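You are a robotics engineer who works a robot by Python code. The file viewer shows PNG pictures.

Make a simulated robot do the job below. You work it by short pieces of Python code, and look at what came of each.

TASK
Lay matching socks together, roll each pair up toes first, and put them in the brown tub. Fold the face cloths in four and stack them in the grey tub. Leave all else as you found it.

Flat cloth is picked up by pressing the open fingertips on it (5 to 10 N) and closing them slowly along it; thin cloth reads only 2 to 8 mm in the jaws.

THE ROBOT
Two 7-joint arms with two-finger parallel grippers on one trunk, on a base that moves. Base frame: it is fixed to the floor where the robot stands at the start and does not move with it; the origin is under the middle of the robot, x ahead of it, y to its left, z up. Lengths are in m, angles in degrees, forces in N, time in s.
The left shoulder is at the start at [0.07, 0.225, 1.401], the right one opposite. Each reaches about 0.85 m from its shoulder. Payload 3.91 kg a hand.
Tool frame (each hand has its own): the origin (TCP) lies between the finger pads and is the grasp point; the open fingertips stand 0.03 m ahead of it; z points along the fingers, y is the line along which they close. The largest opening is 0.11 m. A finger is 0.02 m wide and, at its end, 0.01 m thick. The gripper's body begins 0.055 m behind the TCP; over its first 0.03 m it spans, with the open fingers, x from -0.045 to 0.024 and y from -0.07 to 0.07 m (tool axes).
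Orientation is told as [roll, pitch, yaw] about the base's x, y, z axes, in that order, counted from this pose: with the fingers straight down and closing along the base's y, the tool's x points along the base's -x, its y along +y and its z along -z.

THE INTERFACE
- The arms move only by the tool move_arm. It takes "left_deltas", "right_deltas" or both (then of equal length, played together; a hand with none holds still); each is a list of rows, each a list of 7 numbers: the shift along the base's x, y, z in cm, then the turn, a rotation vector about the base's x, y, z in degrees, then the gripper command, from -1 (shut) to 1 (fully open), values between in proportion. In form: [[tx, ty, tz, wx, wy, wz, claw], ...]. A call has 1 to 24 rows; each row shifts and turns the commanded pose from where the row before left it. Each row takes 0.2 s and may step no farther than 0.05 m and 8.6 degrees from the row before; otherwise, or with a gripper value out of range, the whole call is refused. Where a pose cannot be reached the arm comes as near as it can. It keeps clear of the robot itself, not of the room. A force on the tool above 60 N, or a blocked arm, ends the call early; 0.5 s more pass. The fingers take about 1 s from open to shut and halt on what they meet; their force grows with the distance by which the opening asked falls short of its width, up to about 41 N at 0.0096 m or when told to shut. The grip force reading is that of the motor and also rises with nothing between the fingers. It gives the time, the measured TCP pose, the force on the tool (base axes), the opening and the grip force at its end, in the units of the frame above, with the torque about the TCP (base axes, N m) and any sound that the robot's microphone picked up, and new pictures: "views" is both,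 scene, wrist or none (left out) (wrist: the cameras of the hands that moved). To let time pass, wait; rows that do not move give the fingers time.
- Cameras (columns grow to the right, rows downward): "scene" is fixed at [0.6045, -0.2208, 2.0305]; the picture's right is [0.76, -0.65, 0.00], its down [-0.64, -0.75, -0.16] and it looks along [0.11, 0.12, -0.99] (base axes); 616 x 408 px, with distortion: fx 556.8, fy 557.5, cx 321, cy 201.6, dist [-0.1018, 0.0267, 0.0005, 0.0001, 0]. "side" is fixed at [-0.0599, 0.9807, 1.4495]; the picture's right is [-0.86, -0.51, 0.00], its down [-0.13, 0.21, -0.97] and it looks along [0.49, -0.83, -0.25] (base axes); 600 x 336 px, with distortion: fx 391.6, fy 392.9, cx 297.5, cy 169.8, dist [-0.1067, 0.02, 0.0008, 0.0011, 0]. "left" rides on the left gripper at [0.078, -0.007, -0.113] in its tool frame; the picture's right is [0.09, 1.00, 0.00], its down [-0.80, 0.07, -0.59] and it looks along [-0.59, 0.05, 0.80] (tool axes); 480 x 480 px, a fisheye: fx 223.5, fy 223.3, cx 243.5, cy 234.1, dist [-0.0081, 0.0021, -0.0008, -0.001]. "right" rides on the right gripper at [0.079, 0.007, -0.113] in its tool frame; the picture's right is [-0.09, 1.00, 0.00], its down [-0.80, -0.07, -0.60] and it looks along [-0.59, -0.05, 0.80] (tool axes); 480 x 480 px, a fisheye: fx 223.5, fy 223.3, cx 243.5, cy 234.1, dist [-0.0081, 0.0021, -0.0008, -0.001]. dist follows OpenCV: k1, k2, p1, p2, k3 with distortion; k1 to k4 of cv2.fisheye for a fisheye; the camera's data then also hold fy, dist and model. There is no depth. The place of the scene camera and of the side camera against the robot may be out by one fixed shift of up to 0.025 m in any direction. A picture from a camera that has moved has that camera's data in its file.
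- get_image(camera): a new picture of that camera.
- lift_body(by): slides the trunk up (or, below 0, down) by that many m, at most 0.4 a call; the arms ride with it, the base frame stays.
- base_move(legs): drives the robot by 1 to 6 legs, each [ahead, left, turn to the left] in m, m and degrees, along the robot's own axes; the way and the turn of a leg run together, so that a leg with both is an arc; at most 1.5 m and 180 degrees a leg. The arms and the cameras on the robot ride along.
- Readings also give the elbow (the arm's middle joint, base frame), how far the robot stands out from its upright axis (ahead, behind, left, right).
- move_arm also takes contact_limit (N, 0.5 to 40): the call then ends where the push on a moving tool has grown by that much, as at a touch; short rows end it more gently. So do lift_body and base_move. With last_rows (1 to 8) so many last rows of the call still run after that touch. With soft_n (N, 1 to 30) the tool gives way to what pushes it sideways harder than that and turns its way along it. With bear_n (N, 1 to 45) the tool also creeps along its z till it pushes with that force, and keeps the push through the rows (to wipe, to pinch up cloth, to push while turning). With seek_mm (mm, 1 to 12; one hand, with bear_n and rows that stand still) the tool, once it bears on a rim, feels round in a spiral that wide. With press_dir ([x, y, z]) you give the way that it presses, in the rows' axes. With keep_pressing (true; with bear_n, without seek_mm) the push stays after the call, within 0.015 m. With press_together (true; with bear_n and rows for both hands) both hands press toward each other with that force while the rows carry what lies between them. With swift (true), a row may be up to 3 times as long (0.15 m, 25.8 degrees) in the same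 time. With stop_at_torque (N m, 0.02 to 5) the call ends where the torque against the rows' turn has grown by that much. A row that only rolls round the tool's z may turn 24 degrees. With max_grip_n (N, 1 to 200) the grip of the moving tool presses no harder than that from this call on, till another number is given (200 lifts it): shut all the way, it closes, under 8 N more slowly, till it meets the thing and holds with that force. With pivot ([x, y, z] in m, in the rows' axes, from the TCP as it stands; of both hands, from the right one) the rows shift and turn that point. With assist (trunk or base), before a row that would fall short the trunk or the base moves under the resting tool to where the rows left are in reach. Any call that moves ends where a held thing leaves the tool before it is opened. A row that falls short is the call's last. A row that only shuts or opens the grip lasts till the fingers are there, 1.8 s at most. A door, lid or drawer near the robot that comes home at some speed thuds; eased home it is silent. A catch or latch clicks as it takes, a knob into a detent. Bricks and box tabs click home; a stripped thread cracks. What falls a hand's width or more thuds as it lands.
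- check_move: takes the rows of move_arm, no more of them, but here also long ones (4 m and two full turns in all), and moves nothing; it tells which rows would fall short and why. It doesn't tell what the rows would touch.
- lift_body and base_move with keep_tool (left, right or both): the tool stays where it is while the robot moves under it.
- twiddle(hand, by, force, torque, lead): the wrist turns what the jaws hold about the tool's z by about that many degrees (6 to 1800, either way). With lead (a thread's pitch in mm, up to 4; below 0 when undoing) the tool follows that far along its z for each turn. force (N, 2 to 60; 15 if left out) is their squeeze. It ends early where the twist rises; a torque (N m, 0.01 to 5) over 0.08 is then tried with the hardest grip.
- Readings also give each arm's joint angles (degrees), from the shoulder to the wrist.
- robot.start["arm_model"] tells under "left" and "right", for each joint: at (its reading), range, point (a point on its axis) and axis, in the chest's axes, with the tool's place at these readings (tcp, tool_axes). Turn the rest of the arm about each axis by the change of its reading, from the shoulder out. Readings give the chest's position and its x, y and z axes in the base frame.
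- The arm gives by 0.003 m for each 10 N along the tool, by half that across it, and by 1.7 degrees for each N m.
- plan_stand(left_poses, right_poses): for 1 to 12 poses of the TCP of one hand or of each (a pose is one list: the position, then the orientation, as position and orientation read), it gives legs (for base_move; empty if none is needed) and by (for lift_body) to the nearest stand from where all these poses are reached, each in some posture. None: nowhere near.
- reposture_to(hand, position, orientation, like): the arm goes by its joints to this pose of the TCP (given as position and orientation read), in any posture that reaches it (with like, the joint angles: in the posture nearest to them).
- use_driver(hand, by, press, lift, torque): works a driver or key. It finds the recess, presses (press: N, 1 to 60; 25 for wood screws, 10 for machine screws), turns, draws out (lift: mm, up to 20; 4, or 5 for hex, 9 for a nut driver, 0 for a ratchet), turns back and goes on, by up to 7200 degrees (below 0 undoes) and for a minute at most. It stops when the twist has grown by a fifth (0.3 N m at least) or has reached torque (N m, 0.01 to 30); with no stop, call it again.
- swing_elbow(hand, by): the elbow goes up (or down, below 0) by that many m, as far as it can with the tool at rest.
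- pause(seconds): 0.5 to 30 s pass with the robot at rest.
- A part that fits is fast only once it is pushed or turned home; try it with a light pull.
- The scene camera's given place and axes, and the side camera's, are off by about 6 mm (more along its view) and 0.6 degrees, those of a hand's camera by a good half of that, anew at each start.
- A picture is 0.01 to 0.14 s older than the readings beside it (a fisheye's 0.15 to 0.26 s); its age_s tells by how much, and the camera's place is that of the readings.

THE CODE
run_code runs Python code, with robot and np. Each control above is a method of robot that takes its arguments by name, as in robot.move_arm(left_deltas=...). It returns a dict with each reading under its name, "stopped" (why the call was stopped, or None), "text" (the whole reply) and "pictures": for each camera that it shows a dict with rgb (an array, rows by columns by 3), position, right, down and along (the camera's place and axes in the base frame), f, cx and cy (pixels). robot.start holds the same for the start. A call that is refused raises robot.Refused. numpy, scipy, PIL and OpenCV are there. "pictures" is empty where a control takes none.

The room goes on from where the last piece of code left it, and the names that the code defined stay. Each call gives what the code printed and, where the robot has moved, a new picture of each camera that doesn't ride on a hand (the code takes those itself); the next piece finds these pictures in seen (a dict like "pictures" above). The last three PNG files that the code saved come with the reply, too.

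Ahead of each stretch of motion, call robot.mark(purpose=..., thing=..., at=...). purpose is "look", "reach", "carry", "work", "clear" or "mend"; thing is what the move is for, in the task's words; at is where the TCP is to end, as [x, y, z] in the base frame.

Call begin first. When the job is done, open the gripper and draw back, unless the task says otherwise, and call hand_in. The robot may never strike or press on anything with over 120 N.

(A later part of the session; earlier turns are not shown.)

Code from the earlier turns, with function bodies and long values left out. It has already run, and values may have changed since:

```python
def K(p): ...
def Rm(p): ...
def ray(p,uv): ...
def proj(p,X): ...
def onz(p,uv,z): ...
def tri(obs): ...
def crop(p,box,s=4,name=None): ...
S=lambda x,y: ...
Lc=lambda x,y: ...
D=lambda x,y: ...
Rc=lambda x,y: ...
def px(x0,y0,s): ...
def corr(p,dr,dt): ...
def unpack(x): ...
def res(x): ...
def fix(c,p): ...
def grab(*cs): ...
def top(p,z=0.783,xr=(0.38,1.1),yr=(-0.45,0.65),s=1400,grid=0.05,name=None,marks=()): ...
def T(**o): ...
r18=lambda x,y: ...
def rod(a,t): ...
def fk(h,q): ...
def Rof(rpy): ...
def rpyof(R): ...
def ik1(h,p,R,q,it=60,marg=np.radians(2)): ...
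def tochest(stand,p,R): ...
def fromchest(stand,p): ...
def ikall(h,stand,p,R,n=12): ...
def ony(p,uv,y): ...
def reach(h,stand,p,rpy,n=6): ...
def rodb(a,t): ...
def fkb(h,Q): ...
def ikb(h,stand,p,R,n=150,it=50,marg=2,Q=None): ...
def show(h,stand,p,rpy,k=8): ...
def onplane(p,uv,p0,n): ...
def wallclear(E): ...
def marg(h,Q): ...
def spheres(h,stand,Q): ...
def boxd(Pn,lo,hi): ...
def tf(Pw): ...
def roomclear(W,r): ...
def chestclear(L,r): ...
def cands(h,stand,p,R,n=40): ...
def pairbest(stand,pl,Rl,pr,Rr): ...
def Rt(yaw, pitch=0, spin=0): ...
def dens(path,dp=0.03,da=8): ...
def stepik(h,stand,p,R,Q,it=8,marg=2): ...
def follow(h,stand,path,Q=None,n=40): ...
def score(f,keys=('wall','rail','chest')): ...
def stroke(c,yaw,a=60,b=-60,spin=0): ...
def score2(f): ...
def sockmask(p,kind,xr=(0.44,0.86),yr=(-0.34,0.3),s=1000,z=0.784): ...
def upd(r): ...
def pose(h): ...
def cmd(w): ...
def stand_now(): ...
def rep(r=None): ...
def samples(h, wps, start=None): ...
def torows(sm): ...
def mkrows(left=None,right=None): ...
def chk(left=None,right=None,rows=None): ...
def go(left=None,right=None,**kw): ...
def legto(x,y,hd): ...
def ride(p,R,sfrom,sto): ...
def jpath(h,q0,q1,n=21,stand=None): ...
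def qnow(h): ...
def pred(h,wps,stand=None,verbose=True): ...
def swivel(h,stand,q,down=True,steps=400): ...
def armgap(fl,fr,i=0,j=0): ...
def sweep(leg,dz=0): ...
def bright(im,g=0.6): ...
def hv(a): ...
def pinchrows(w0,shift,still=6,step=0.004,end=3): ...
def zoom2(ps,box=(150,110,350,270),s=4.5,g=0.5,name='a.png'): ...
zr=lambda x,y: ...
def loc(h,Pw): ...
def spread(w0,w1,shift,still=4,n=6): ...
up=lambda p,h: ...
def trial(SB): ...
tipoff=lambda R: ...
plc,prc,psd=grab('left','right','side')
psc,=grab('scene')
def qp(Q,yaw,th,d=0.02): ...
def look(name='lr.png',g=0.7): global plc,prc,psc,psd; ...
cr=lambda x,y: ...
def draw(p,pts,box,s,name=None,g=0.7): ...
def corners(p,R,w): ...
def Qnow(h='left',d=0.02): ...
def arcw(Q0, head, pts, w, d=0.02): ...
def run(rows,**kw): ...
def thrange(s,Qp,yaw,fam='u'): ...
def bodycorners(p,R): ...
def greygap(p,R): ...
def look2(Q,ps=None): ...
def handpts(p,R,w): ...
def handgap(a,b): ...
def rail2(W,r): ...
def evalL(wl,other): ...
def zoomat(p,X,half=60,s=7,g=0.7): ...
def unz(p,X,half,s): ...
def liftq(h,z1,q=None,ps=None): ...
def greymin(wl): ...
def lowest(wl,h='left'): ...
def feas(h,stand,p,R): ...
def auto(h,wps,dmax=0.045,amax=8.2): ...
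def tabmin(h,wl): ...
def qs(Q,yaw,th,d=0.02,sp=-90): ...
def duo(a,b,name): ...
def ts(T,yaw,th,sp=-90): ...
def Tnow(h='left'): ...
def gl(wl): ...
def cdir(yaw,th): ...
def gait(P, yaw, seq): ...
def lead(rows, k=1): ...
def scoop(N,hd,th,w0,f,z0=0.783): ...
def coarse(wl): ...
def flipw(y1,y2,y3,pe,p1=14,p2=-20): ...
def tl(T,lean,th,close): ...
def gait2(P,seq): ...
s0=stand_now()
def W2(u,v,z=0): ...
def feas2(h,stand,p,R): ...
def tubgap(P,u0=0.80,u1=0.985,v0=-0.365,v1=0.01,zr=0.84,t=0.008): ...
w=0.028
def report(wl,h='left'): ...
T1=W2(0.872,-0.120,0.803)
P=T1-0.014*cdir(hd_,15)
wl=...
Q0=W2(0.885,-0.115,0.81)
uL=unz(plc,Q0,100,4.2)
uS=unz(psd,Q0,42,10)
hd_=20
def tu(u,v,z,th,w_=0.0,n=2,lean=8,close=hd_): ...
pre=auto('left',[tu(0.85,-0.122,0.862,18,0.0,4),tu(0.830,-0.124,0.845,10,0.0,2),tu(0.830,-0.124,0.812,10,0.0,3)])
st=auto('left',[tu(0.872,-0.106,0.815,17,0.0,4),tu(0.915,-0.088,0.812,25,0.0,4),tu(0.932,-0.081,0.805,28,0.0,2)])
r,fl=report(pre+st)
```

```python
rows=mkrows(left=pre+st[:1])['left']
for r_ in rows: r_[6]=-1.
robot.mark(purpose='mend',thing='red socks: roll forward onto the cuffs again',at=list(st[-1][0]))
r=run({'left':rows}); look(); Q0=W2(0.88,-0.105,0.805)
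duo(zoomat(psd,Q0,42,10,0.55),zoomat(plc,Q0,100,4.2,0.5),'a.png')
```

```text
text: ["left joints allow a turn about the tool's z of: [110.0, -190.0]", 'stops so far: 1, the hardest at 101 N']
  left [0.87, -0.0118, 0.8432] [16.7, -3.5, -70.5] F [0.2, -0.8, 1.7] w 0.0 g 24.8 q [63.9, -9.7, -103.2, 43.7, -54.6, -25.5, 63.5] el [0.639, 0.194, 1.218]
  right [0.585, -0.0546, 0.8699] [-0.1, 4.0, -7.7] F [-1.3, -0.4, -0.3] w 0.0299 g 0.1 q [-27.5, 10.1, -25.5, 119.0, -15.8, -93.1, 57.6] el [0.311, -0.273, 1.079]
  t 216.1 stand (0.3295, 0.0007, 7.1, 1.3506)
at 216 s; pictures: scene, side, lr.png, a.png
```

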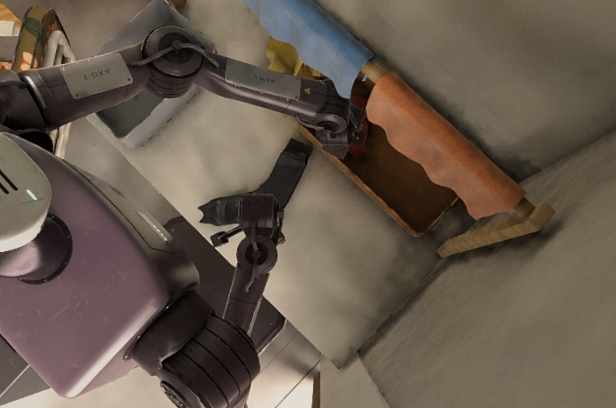

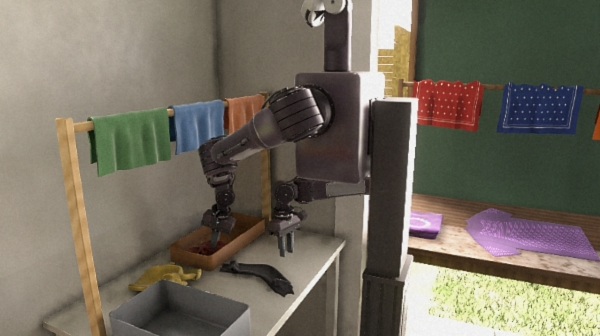

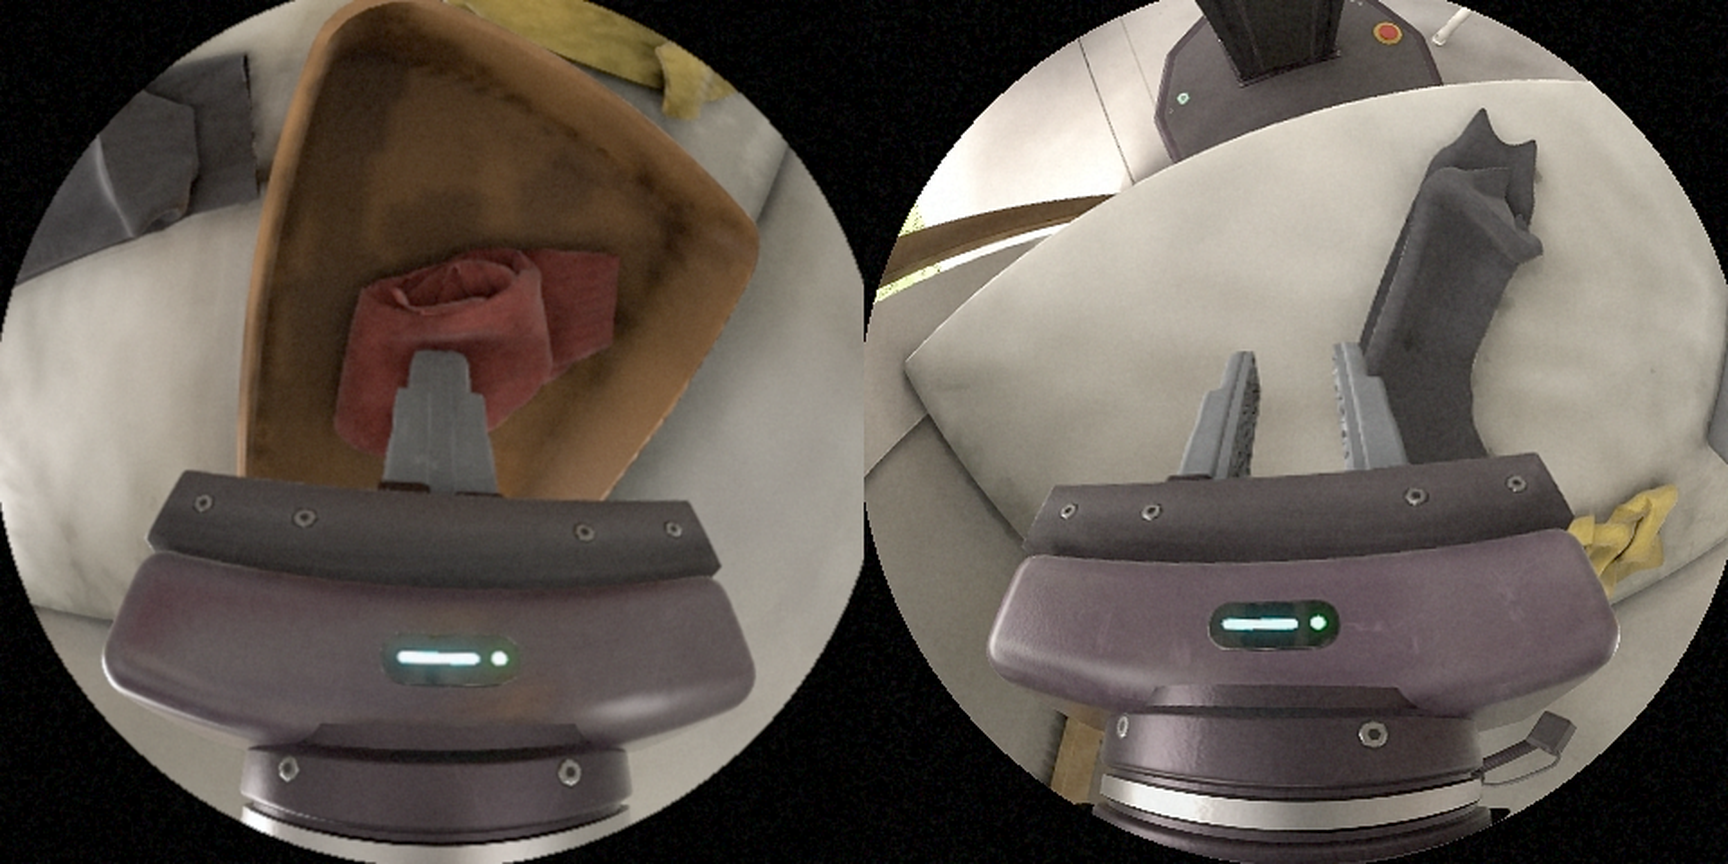

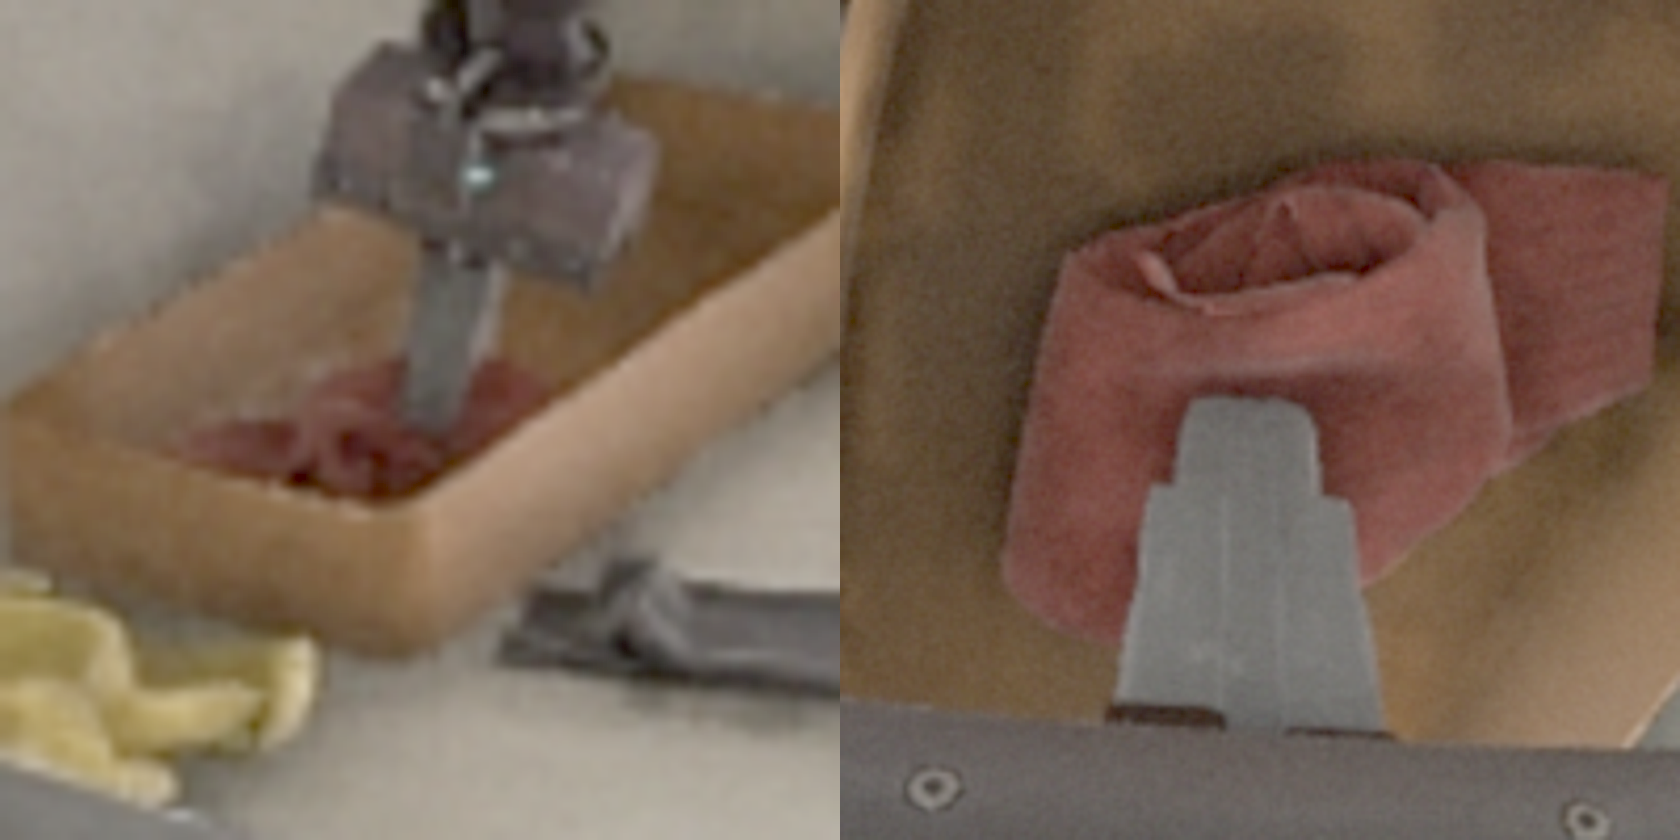

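```python
u=px(0,0,1.8)
for nm,uv,z in (('cuff L',(619,256),0.789),('cuff R',(611,346),0.789),('front L',(541,272),0.815),('front R',(551,372),0.815),('back L',(360,290),0.80),('back R',(338,425),0.80)):
    print(nm,tf(onz(plc,u(*uv),z)).round(3))
print(tf(Tnow()[None]))
```

```text
cuff L [[ 0.957 -0.035  0.789]]
cuff R [[ 0.985 -0.084  0.789]]
front L [[ 0.899 -0.054  0.815]]
front R [[ 0.928 -0.096  0.815]]
back L [[ 0.838 -0.083  0.8  ]]
back R [[ 0.843 -0.149  0.8  ]]
[[ 0.8724 -0.1054  0.8145]]
at 216 s; pictures: none, as the robot has not moved
```

```python
def RR(lean,th,close): return Rt(lean,th,-90+close-lean)
def R2(fw,side,close):
    # fw: fingers point away (along u) by that many degrees; side: fingers point to the right (-v)
    zt=np.tan(np.radians(fw))*hv(6.2)-np.tan(np.radians(side))*hv(96.2)
    return RR(np.degrees(np.arctan2(zt[1],zt[0])),np.degrees(np.arctan(np.linalg.norm(zt))),close)
def tw(u,v,z,fw,side,close,w_,n):
    R=R2(fw,side,close); return (W2(u,v,z)-0.03*R[:,2],R,w_,n)
def seqs(v0):
    twist=[tw(0.866,-0.106,0.803,16,0,20,0.0,2),tw(0.864,(v0-0.106)/2,0.803,16,0,55,0.0,4),tw(0.868,v0,0.803,17,0,92,0.0,4)]
    pin=[tw(0.866,v0-0.008,0.845,18,0,95,0.03,3),tw(0.864,v0-0.022,0.84,18,-4,98,0.042,2),tw(0.864,v0-0.022,0.796,18,-4,98,0.042,3)]
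    fl_=[tw(0.864,v0-0.015,0.835,16,8,99,0.0,3),tw(0.864,v0+0.02,0.848,12,26,100,0.0,3),tw(0.864,v0+0.06,0.82,10,32,100,0.0,3)]
    return twist,pin,fl_
for tz in (1.35,1.30):
  for v0 in (-0.125,-0.145):
    a,b,c=seqs(v0); wl=auto('left',a+b+c); sm=samples('left',wl); q,e=liftq('left',tz)
    f=follow('left',s0[:3]+(tz,),[(s[0],s[1]) for s in sm],Q=q)
    print(tz,v0,f['err'].round(4),'j4min',np.degrees(f['Q'][:,0,3]).min().round(),'j7',np.degrees(f['Q'][:,0,6]).max().round(),'chest',f['rc']['chest'].round(3),'rail',round(min(rail2(W_,f['r']) for W_ in f['W']),3),'tub',round(min(tubgap(handpts(*s)) for s in sm),3))
a,b,c=seqs(-0.125); chk(left=[(x[0],x[1],x[2],2) for x in a+b+c]);
```

```text
1.35 -0.125 [0.] j4min 24.0 j7 120.0 chest [0.028] rail 0.029 tub 0.024
1.35 -0.145 [0.0024] j4min 29.0 j7 118.0 chest [0.008] rail 0.029 tub 0.013
1.3 -0.125 [0.] j4min 36.0 j7 131.0 chest [0.045] rail 0.033 tub 0.024
1.3 -0.145 [0.] j4min 30.0 j7 129.0 chest [0.036] rail 0.032 tub 0.013
check: left hand would fall short: row 11, 12 (row 11: the arm would meet the robot's body; short by 0.011 m and 0.0 degrees; another posture of the arm reaches the last pose; with assist the robot looks for a place from which the rows are in reach)
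at 216 s; pictures: scene, side
```

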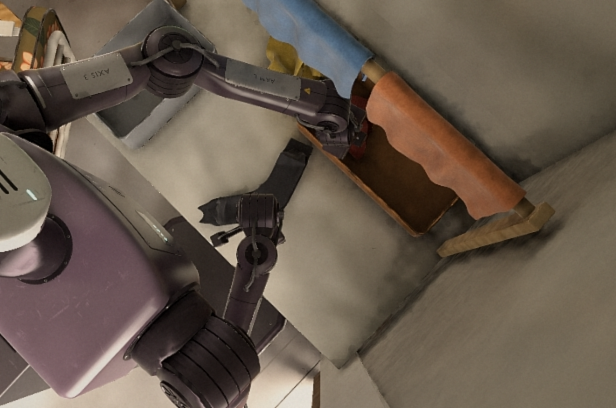

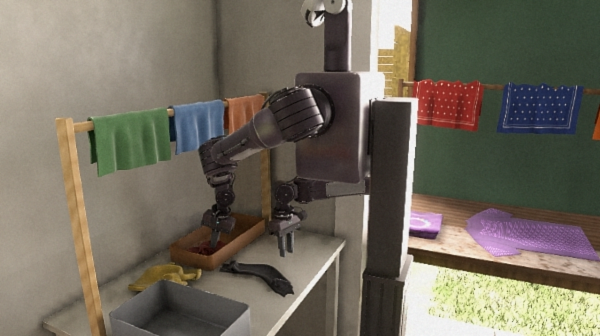

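```python
for S3 in ((0.33,-0.03,-15,1.351),(0.345,-0.03,-15,1.351),(0.33,-0.05,-12,1.351)):
    q=qnow('left')
    for a_ in np.linspace(0,1,10): q,e=stepik('left',tuple(np.array(s0)*(1-a_)+np.array(S3)*a_),*pose('left'),q)
    print(S3,np.degrees(q[0]).round(),e.round(4))
    for v0 in (-0.16,-0.19):
        a,b,c=seqs(v0); wl=auto('left',a+b+c); sm=samples('left',wl)
        f=follow('left',S3,[(s[0],s[1]) for s in sm],Q=q)
        print('  ',v0,f['err'].round(4),'j4min',np.degrees(f['Q'][:,0,3]).min().round(),'j7',np.degrees(f['Q'][:,0,6]).max().round(),'chest',f['rc']['chest'].round(3),'rail',round(min(rail2(W_,f['r']) for W_ in f['W']),3))
    keys={'toe':ts([0.51,0.063,0.785],-28,0),'toe-10':ts([0.51,0.063,0.785],-28,-12),'end1':ts([0.62,0.005,0.81],-28,-40),'sc2':ts([0.605,0.015,0.808],-28,42),'end2':ts([0.655,0.012,0.812],20,-50),'sc3':ts([0.65,0.0,0.808],0,44),'tub':ts(W2(0.905,-0.06,0.82),6,33,sp=90)}
    print('  ',{k:feas2('left',S3,*v) for k,v in keys.items()})
leg=legto(0.335,-0.035,-15); print(leg); sweep(leg)
```

```text
(0.33, -0.03, -15, 1.351) [  65.   28. -102.   77.  -55.  -32.   79.] [0.]
   -0.16 [0.] j4min 58.0 j7 148.0 chest [0.102] rail -0.012
   -0.19 [0.] j4min 50.0 j7 146.0 chest [0.088] rail -0.012
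   {'toe': 78, 'toe-10': 53, 'end1': 0, 'sc2': 74, 'end2': 17, 'sc3': 45, 'tub': 55}
(0.345, -0.03, -15, 1.351) [  64.   29. -102.   80.  -55.  -34.   81.] [0.]
   -0.16 [0.] j4min 61.0 j7 151.0 chest [0.103] rail -0.023
   -0.19 [0.] j4min 54.0 j7 149.0 chest [0.089] rail -0.023
   {'toe': 65, 'toe-10': 52, 'end1': 0, 'sc2': 65, 'end2': 22, 'sc3': 39, 'tub': 54}
(0.33, -0.05, -12, 1.351) [  65.   28. -102.   76.  -54.  -31.   76.] [0.]
   -0.16 [0.] j4min 58.0 j7 145.0 chest [0.101] rail -0.006
   -0.19 [0.] j4min 51.0 j7 143.0 chest [0.087] rail -0.006
   {'toe': 73, 'toe-10': 48, 'end1': 12, 'sc2': 70, 'end2': 13, 'sc3': 62, 'tub': 66}
[0.007995635503759133, -0.03545570852400324, -22.1]
end [  0.335  -0.035 -15.      1.351] {'lwall': 0.062, 'lrail': 0.014, 'lpostL': 0.284, 'lback': 0.152, 'lgrey': 0.261, 'lbrown': -0.001, 'rwall': 0.107, 'rrail': 0.197, 'rpostL': 0.518, 'rback': 0.431, 'rgrey': 0.294, 'rbrown': 0.184} base centre to chair foot, wall end, legs [0.42 0.38 0.37 0.47]
at 216 s; pictures: none, as the robot has not moved
```

```python
for S3 in ((0.32,-0.055,-10,1.351),(0.32,-0.055,-10,1.30),(0.33,-0.06,-10,1.30),(0.33,-0.06,-12,1.28)):
    q=qnow('left'); rl=9
    for a_ in np.linspace(0,1,10):
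        S_=tuple(np.array(s0)*(1-a_)+np.array(S3)*a_); q,e=stepik('left',S_,*pose('left'),q); W,r_,L=spheres('left',S_,q); rl=min(rl,rail2(W,r_))
    print(S3,np.degrees(q[0]).round(),round(rl,3))
    a,b,c=seqs(-0.18); wl=auto('left',a+b+c); sm=samples('left',wl)
    f=follow('left',S3,[(s[0],s[1]) for s in sm],Q=q)
    print('  ',f['err'].round(4),'j4min',np.degrees(f['Q'][:,0,3]).min().round(),'chest',f['rc']['chest'].round(3),'rail',round(min(rail2(W_,f['r']) for W_ in f['W']),3))
    print('  ',{k:feas2('left',S3,*v) for k,v in keys.items()})
    qr,e=liftq('right',S3[3]); W,r_,L=spheres('right',S3,qr); print('   right wall',roomclear(W,r_)['wall'].round(3),'chest',chestclear(L,r_).round(3))
```

```text
(0.32, -0.055, -10, 1.351) [  66.   25. -102.   72.  -54.  -29.   73.] -0.0
   [0.] j4min 49.0 chest [0.085] rail -0.0
   {'toe': 80, 'toe-10': 46, 'end1': 25, 'sc2': 72, 'end2': 23, 'sc3': 51, 'tub': 51}
   right wall [0.101] chest [0.062]
(0.32, -0.055, -10, 1.3) [ 70.  28. -99.  80. -62. -30.  78.] 0.009
   [0.] j4min 57.0 chest [0.1] rail 0.009
   {'toe': 73, 'toe-10': 40, 'end1': 0, 'sc2': 72, 'end2': 36, 'sc3': 45, 'tub': 62}
   right wall [0.106] chest [0.035]
(0.33, -0.06, -10, 1.3) [ 69.  30. -99.  83. -62. -31.  79.] 0.005
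   [0.] j4min 60.0 chest [0.103] rail 0.005
   {'toe': 60, 'toe-10': 50, 'end1': 0, 'sc2': 65, 'end2': 8, 'sc3': 50, 'tub': 65}
   right wall [0.1] chest [0.035]
(0.33, -0.06, -12, 1.28) [ 71.  33. -98.  87. -65. -31.  82.] 0.003
   [0.] j4min 66.0 chest [0.115] rail 0.003
   {'toe': 59, 'toe-10': 55, 'end1': 0, 'sc2': 76, 'end2': 13, 'sc3': 49, 'tub': 73}
   right wall [0.099] chest [0.023]
at 216 s; pictures: none, as the robot has not moved
```

```python
leg=legto(0.318,-0.055,-10); print(leg); sweep(leg)
robot.mark(purpose='mend',thing='red socks: stand square to the tub',at=list(pose('left')[0]))
r=upd(robot.base_move(legs=[leg],keep_tool='left')); rep(r); look(); print(tf(Tnow()[None]))
```

```text
[-0.01012438650960278, -0.056181445578428066, -17.1]
end [  0.318  -0.055 -10.      1.351] {'lwall': 0.087, 'lrail': 0.015, 'lpostL': 0.284, 'lback': 0.153, 'lgrey': 0.26, 'lbrown': -0.001, 'rwall': 0.1, 'rrail': 0.198, 'rpostL': 0.518, 'rback': 0.432, 'rgrey': 0.293, 'rbrown': 0.185} base centre to chair foot, wall end, legs [0.42 0.37 0.37 0.47]
  text: ['stops so far: 1, the hardest at 101 N']
  left [0.8703, -0.0119, 0.8433] [16.6, -3.5, -70.6] F [-2.5, -2.2, 2.7] w 0.0 g 24.8 q [66.2, 25.3, -102.8, 73.2, -53.5, -29.4, 73.9] el [0.696, 0.217, 1.235]
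  right [0.5467, -0.1824, 0.8699] [-0.2, 4.0, -24.8] F [-1.3, 0.1, 0.3] w 0.0299 g 0.2 q [-27.5, 10.2, -25.5, 118.8, -15.8, -92.9, 57.7] el [0.22, -0.312, 1.08]
  t 219.2 stand (0.3176, -0.0523, -10.1, 1.3515)
[[ 0.8727 -0.1056  0.8146]]
at 219 s; pictures: scene, side, lr.png
```

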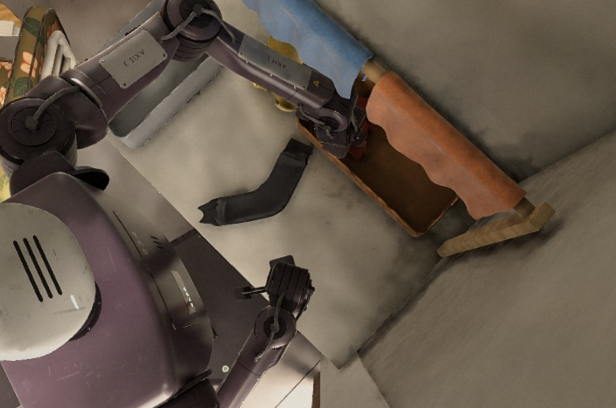

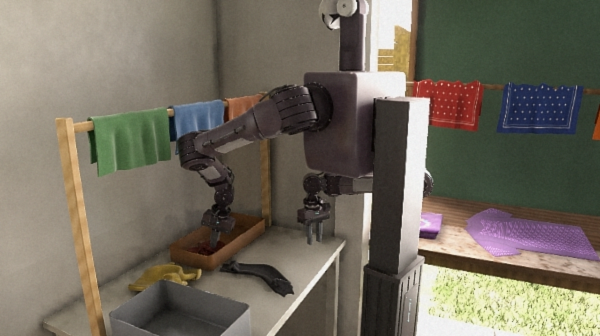

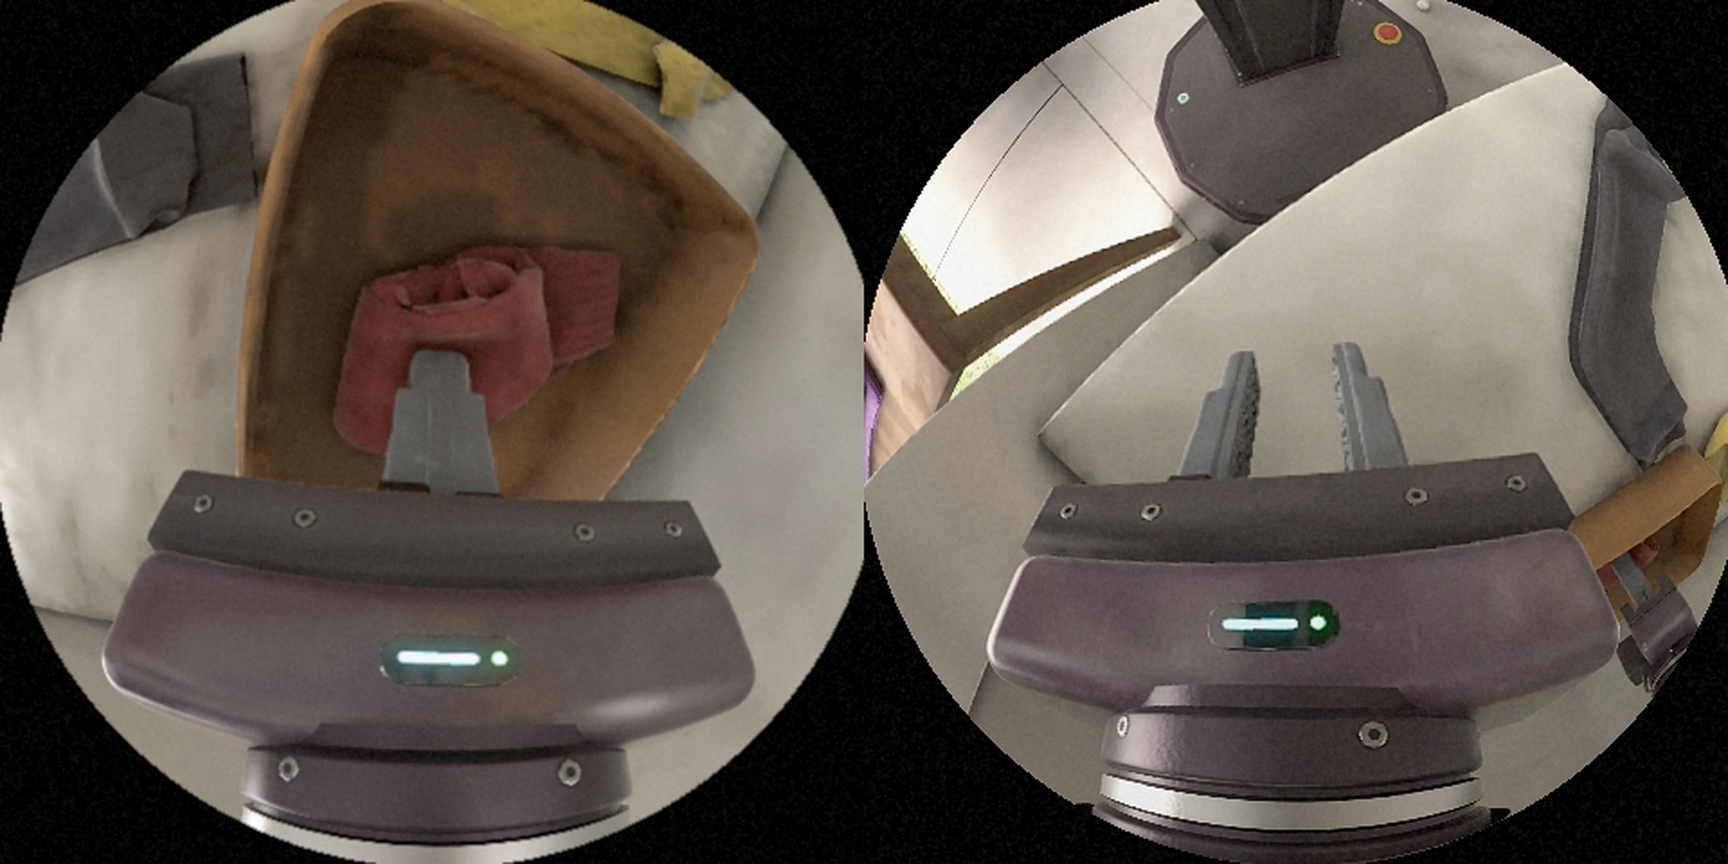

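```python
twist=auto('left',[tw(0.870,-0.107,0.804,13,0,20,0.0,2),tw(0.868,-0.14,0.804,12,0,55,0.0,5),tw(0.872,-0.175,0.804,12,0,90,0.0,5)])
r,fl=report(twist); assert 'every row' in r['text']
robot.mark(purpose='mend',thing='red socks: turn along the tub',at=list(twist[-1][0]))
r=go(left=twist); look(); Q0=W2(0.872,-0.15,0.80)
duo(zoomat(psc,Q0,50,8.4,0.5),zoomat(plc,Q0,120,3.5,0.5),'a.png')
```

```text
pred left err 0.0000 [ 55.  11. -80.  51. -59. -36. 127.] el [0.68 0.15 1.19] {'wall': 0.187, 'rail': -0.013, 'postL': 0.244, 'back': 0.145, 'grey': 0.252, 'brown': -0.014, 'chest': 0.103}
 grey 0.256 tub 0.034 rail -0.0 hand 0.135 low 0.801 rows 12
check: every row is in reach
  text: ["left joints allow a turn about the tool's z of: [340.0, -160.0]", 'stops so far: 1, the hardest at 101 N']
  left [0.8794, -0.0813, 0.8336] [1.4, -11.5, -0.1] F [0.5, -1.7, 1.5] w 0.0 g 24.8 q [54.9, 11.8, -78.9, 52.8, -60.0, -36.8, 127.5] el [0.676, 0.151, 1.183]
  right [0.5462, -0.1831, 0.8699] [-0.2, 4.0, -24.8] F [-1.4, 0.1, 0.3] w 0.0299 g 0.1 q [-27.5, 10.2, -25.5, 118.9, -15.8, -93.0, 57.7] el [0.22, -0.312, 1.08]
  t 222.0 stand (0.3175, -0.0523, -10.1, 1.3511)
at 222 s; pictures: scene, side, lr.png, a.png
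```

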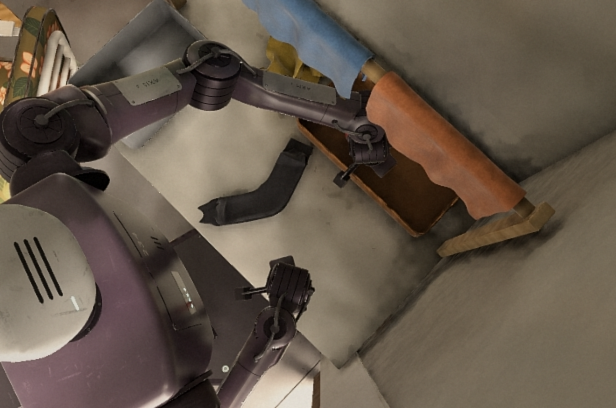

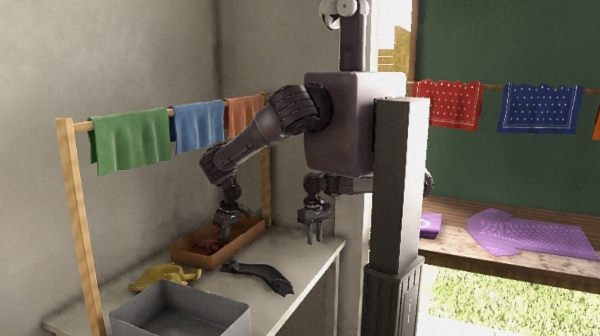

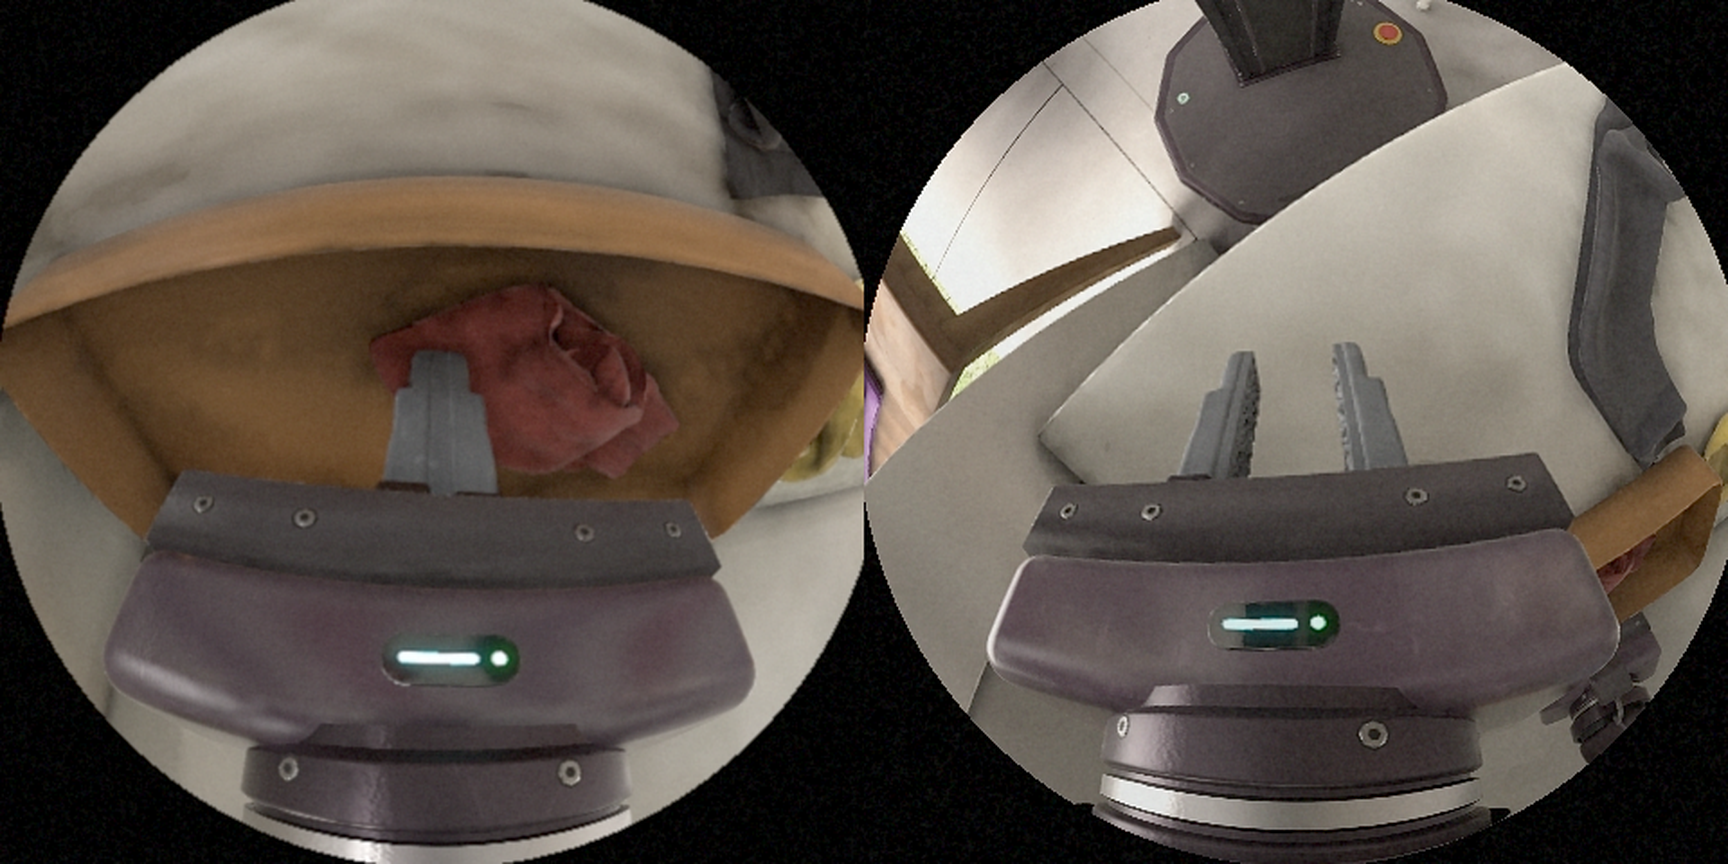

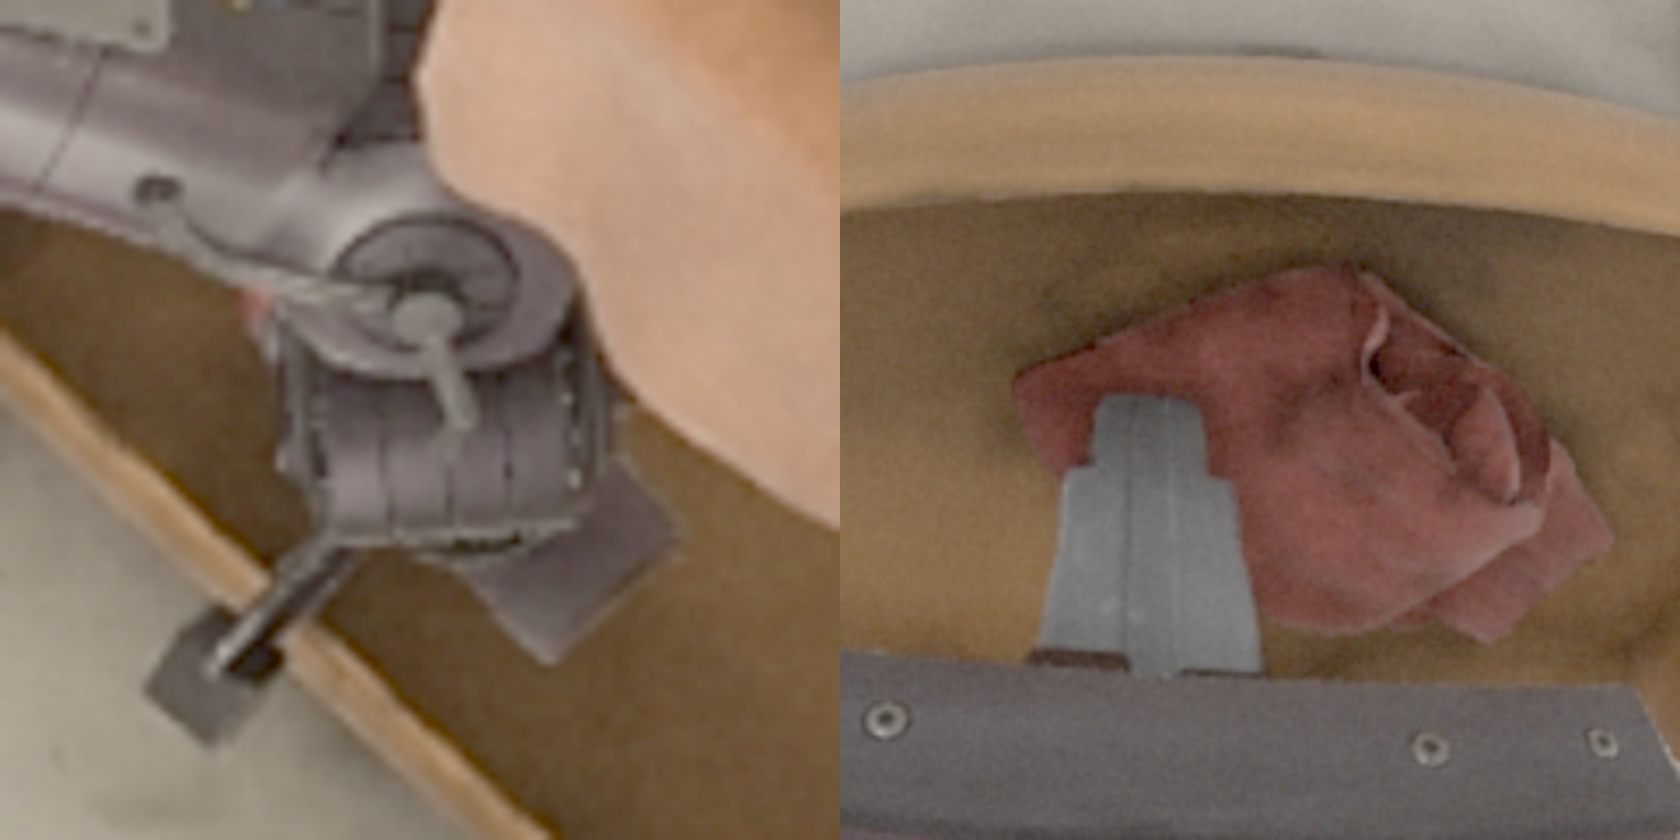

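```python
uL=unz(plc,Q0,120,3.5)
for nm,uv,z in (('back R',(1015,380),0.795),('back L',(1350,265),0.797),('front L',(1540,510),0.825),('front R',(1370,632),0.825),('top L',(1365,375),0.82),('cuff L',(1613,545),0.789),('cuff R',(1490,640),0.789)):
    print(nm,tf(onz(plc,uL(uv[0]-840,uv[1]),z)).round(3))
duo(zoomat(psd,Q0,35,12,0.5),zoomat(prc,Q0,35,12,0.5),'a.png')
top(plc,0.795,(0.80,1.03),(-0.16,0.11),3300,0.05,'b.png');
```

```text
back R [[ 0.863 -0.202  0.795]]
back L [[ 0.835 -0.136  0.797]]
front L [[ 0.874 -0.093  0.825]]
front R [[ 0.915 -0.123  0.825]]
top L [[ 0.844 -0.137  0.82 ]]
cuff L [[ 0.928 -0.031  0.789]]
cuff R [[ 0.976 -0.059  0.789]]
at 222 s; pictures: a.png, b.png
```

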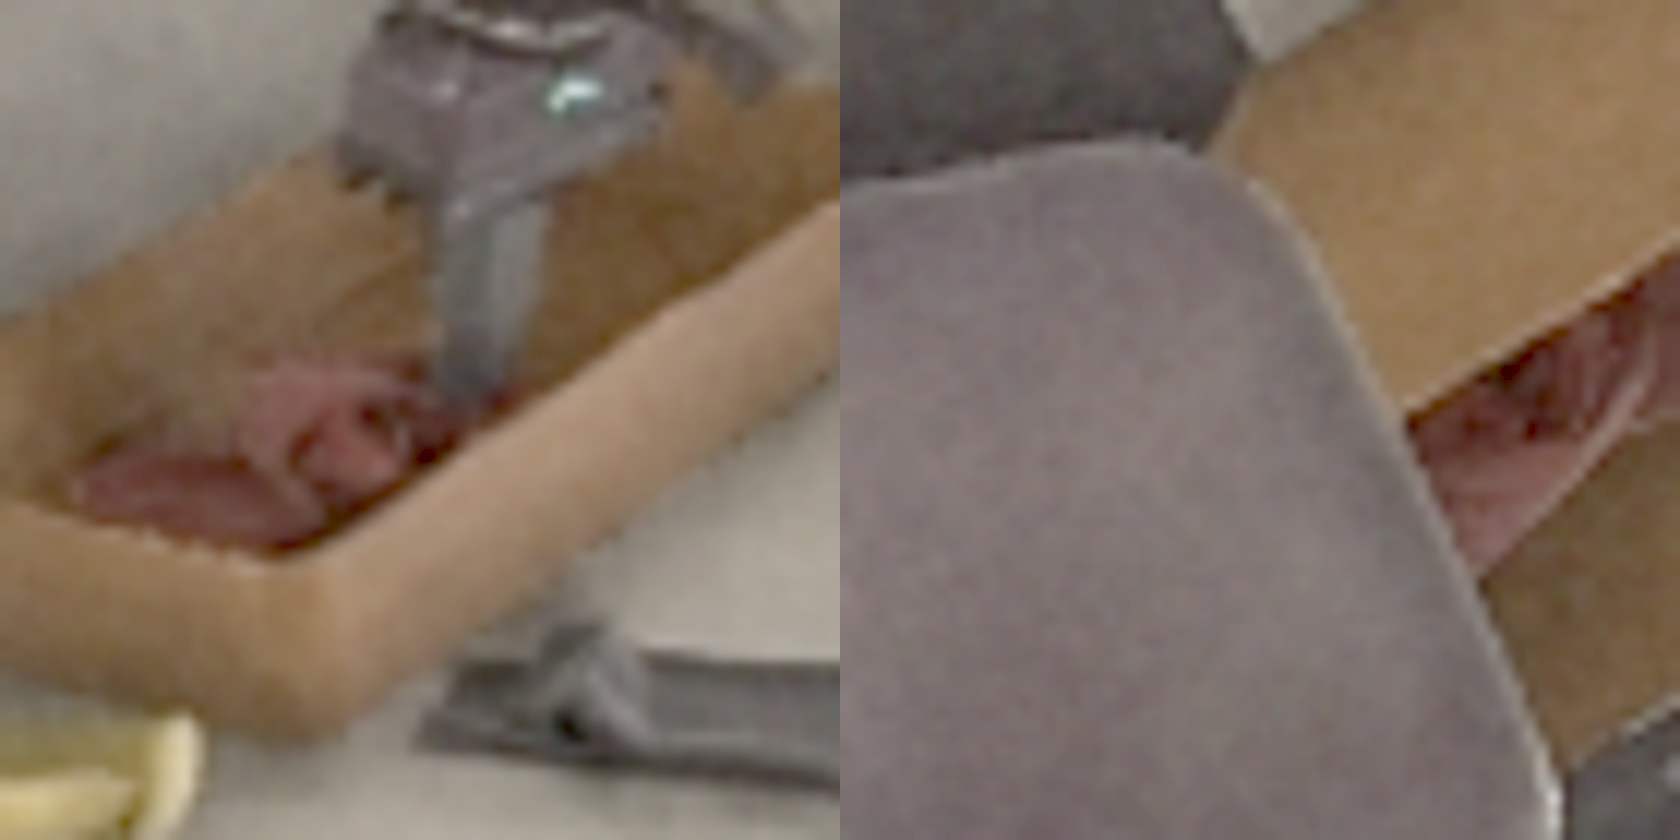

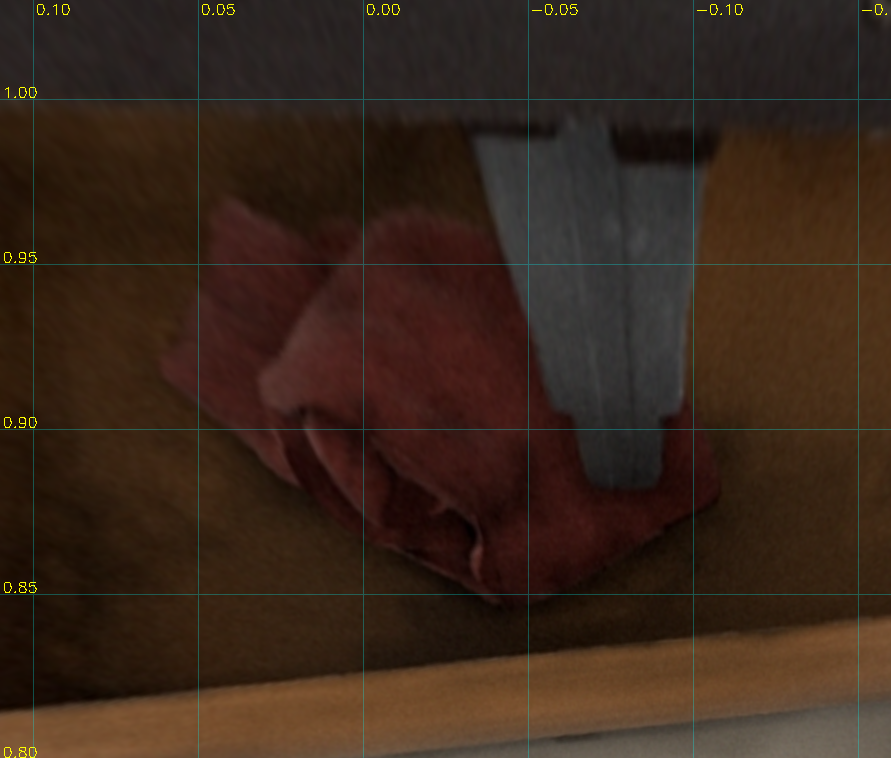

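```python
hd,th,w0=56,20,0.038
Nn=W2(0.848,-0.166); Tg=scoop(Nn,hd,th,w0,0.010,z0=0.788); print(Tg,tf(Tg[None]))
def tq(T,fw,side,close,w_,n):
    R=R2(fw,side,close); return (np.array(T)-0.03*R[:,2],R,w_,n)
pre=auto('left',[tw(0.866,-0.176,0.838,13,-6,80,0.03,2),(*ts(Tg-0.022*hv(hd)+[0,0,0.04],hd,th-4),w0,3),(*ts(Tg-0.017*hv(hd)+[0,0,0.0],hd,th-2),w0,3),(*ts(Tg,hd,th),w0,2),(None,None,0.0,1)])
fp=auto('left',[tq(Tg+[0,0,0.03]+0.0*hv(60),10,2,62,0.0,3),tq(Tg+[0,0,0.048]+0.012*hv(70),0,22,70,0.0,3),tq(Tg+[0,0,0.042]+0.035*hv(70),-6,32,76,0.0,2),tq(Tg+[0,0,0.02]+0.058*hv(70),-6,32,78,0.0,3)])
r,fl=report(pre+fp); print([round(float(rail2(W_,fl['r'])),3) for W_ in fl['W']]); print([round(float(tubgap(handpts(*s))),3) for s in samples('left',pre+fp)]); print(np.degrees(fl['Q'][::4,0]).round())
```

```text
[ 0.8765 -0.0504  0.7979] [[ 0.866  -0.1447  0.7979]]
pred left err 0.0000 [ 52.  30. -72.  48. -58.  10.  95.] el [0.66 0.25 1.19] {'wall': 0.175, 'rail': -0.017, 'postL': 0.209, 'back': 0.107, 'grey': 0.215, 'brown': -0.022, 'chest': 0.08}
 grey 0.207 tub 0.01 rail -0.005 hand 0.125 low 0.787 rows 24
check: every row is in reach
[0.025, 0.014, 0.004, 0.002, 0.0, -0.0, -0.0, 0.008, 0.018, 0.027, 0.026, 0.026, 0.026, 0.016, 0.01, 0.004, 0.001, -0.001, -0.003, -0.004, -0.005, -0.004, -0.004, 0.001, 0.007, 0.011, 0.014, 0.018]
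[0.044, 0.042, 0.039, 0.033, 0.027, 0.021, 0.015, 0.013, 0.012, 0.01, 0.014, 0.014, 0.014, 0.027, 0.036, 0.038, 0.04, 0.044, 0.047, 0.05, 0.05, 0.033, 0.025, 0.018, 0.012]
[[ 55.  10. -79.  50. -60. -36. 127.]
 [ 61.   5. -84.  49. -73. -38. 117.]
 [ 60.   0. -89.  40. -71. -36. 104.]
 [ 60.  -1. -91.  35. -68. -36. 101.]
 [ 59.  20. -84.  63. -63. -30. 106.]
 [ 56.  28. -77.  66. -59. -16. 103.]
 [ 52.  32. -70.  56. -58.   7.  98.]]
at 222 s; pictures: scene, side
```

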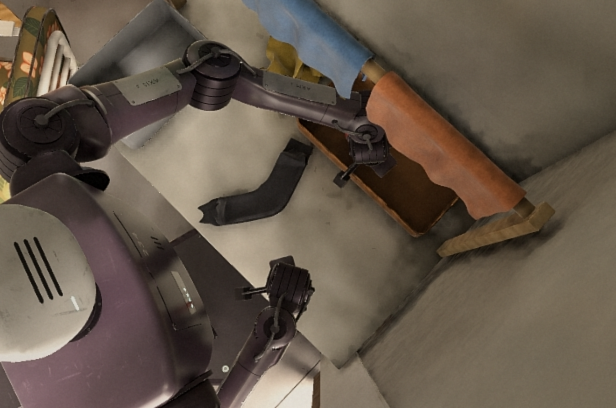

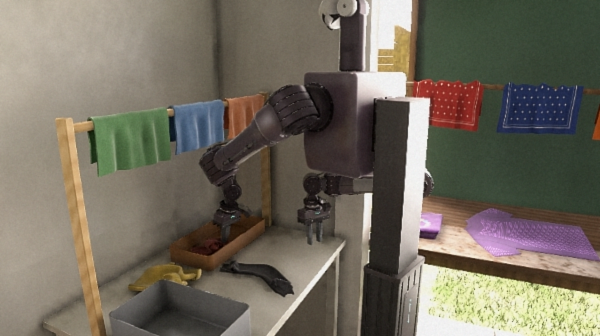

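```python
import inspect
look()
print(pre); print(fp); print(Tg)
```

```text
[(array([ 0.8736, -0.0852,  0.8671]), array([[-0.9648,  0.1564,  0.2115],
       [ 0.1855,  0.9746,  0.1254],
       [-0.1865,  0.1603, -0.9693]]), 0.03, 2), (array([ 0.8596, -0.0754,  0.8668]), array([[-0.829 ,  0.5375,  0.1541],
       [ 0.5592,  0.7969,  0.2285],
       [-0.    ,  0.2756, -0.9613]]), 0.038, 4), (array([ 0.8619, -0.0721,  0.8265]), array([[-0.829 ,  0.5318,  0.1728],
       [ 0.5592,  0.7885,  0.2562],
       [-0.    ,  0.309 , -0.9511]]), 0.038, 3), (array([ 0.8708, -0.0589,  0.8261]), array([[-0.829 ,  0.5255,  0.1913],
       [ 0.5592,  0.779 ,  0.2835],
       [-0.    ,  0.342 , -0.9397]]), 0.038, 2), (None, None, 0.0, 1)]
[(array([ 0.8713, -0.0499,  0.8574]), array([[-0.8685,  0.4633,  0.1762],
       [ 0.4682,  0.8835, -0.0154],
       [-0.1629,  0.0691, -0.9842]]), 0.0, 4), (array([ 0.8794, -0.0279,  0.8737]), array([[-0.9362,  0.3491,  0.0405],
       [ 0.3101,  0.8747, -0.3724],
       [-0.1654, -0.3361, -0.9272]]), 0.0, 3), (array([ 0.8895, -0.0014,  0.8653]), array([[-0.972 ,  0.233 , -0.0313],
       [ 0.2133,  0.8179, -0.5343],
       [-0.0989, -0.526 , -0.8447]]), 0.0, 2), (array([0.8973, 0.0202, 0.8433]), array([[-0.9795,  0.1989, -0.0313],
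       [ 0.1846,  0.8249, -0.5343],
       [-0.0805, -0.5292, -0.8447]]), 0.0, 3)]
[ 0.8765 -0.0504  0.7979]
at 222 s; pictures: lr.png
```

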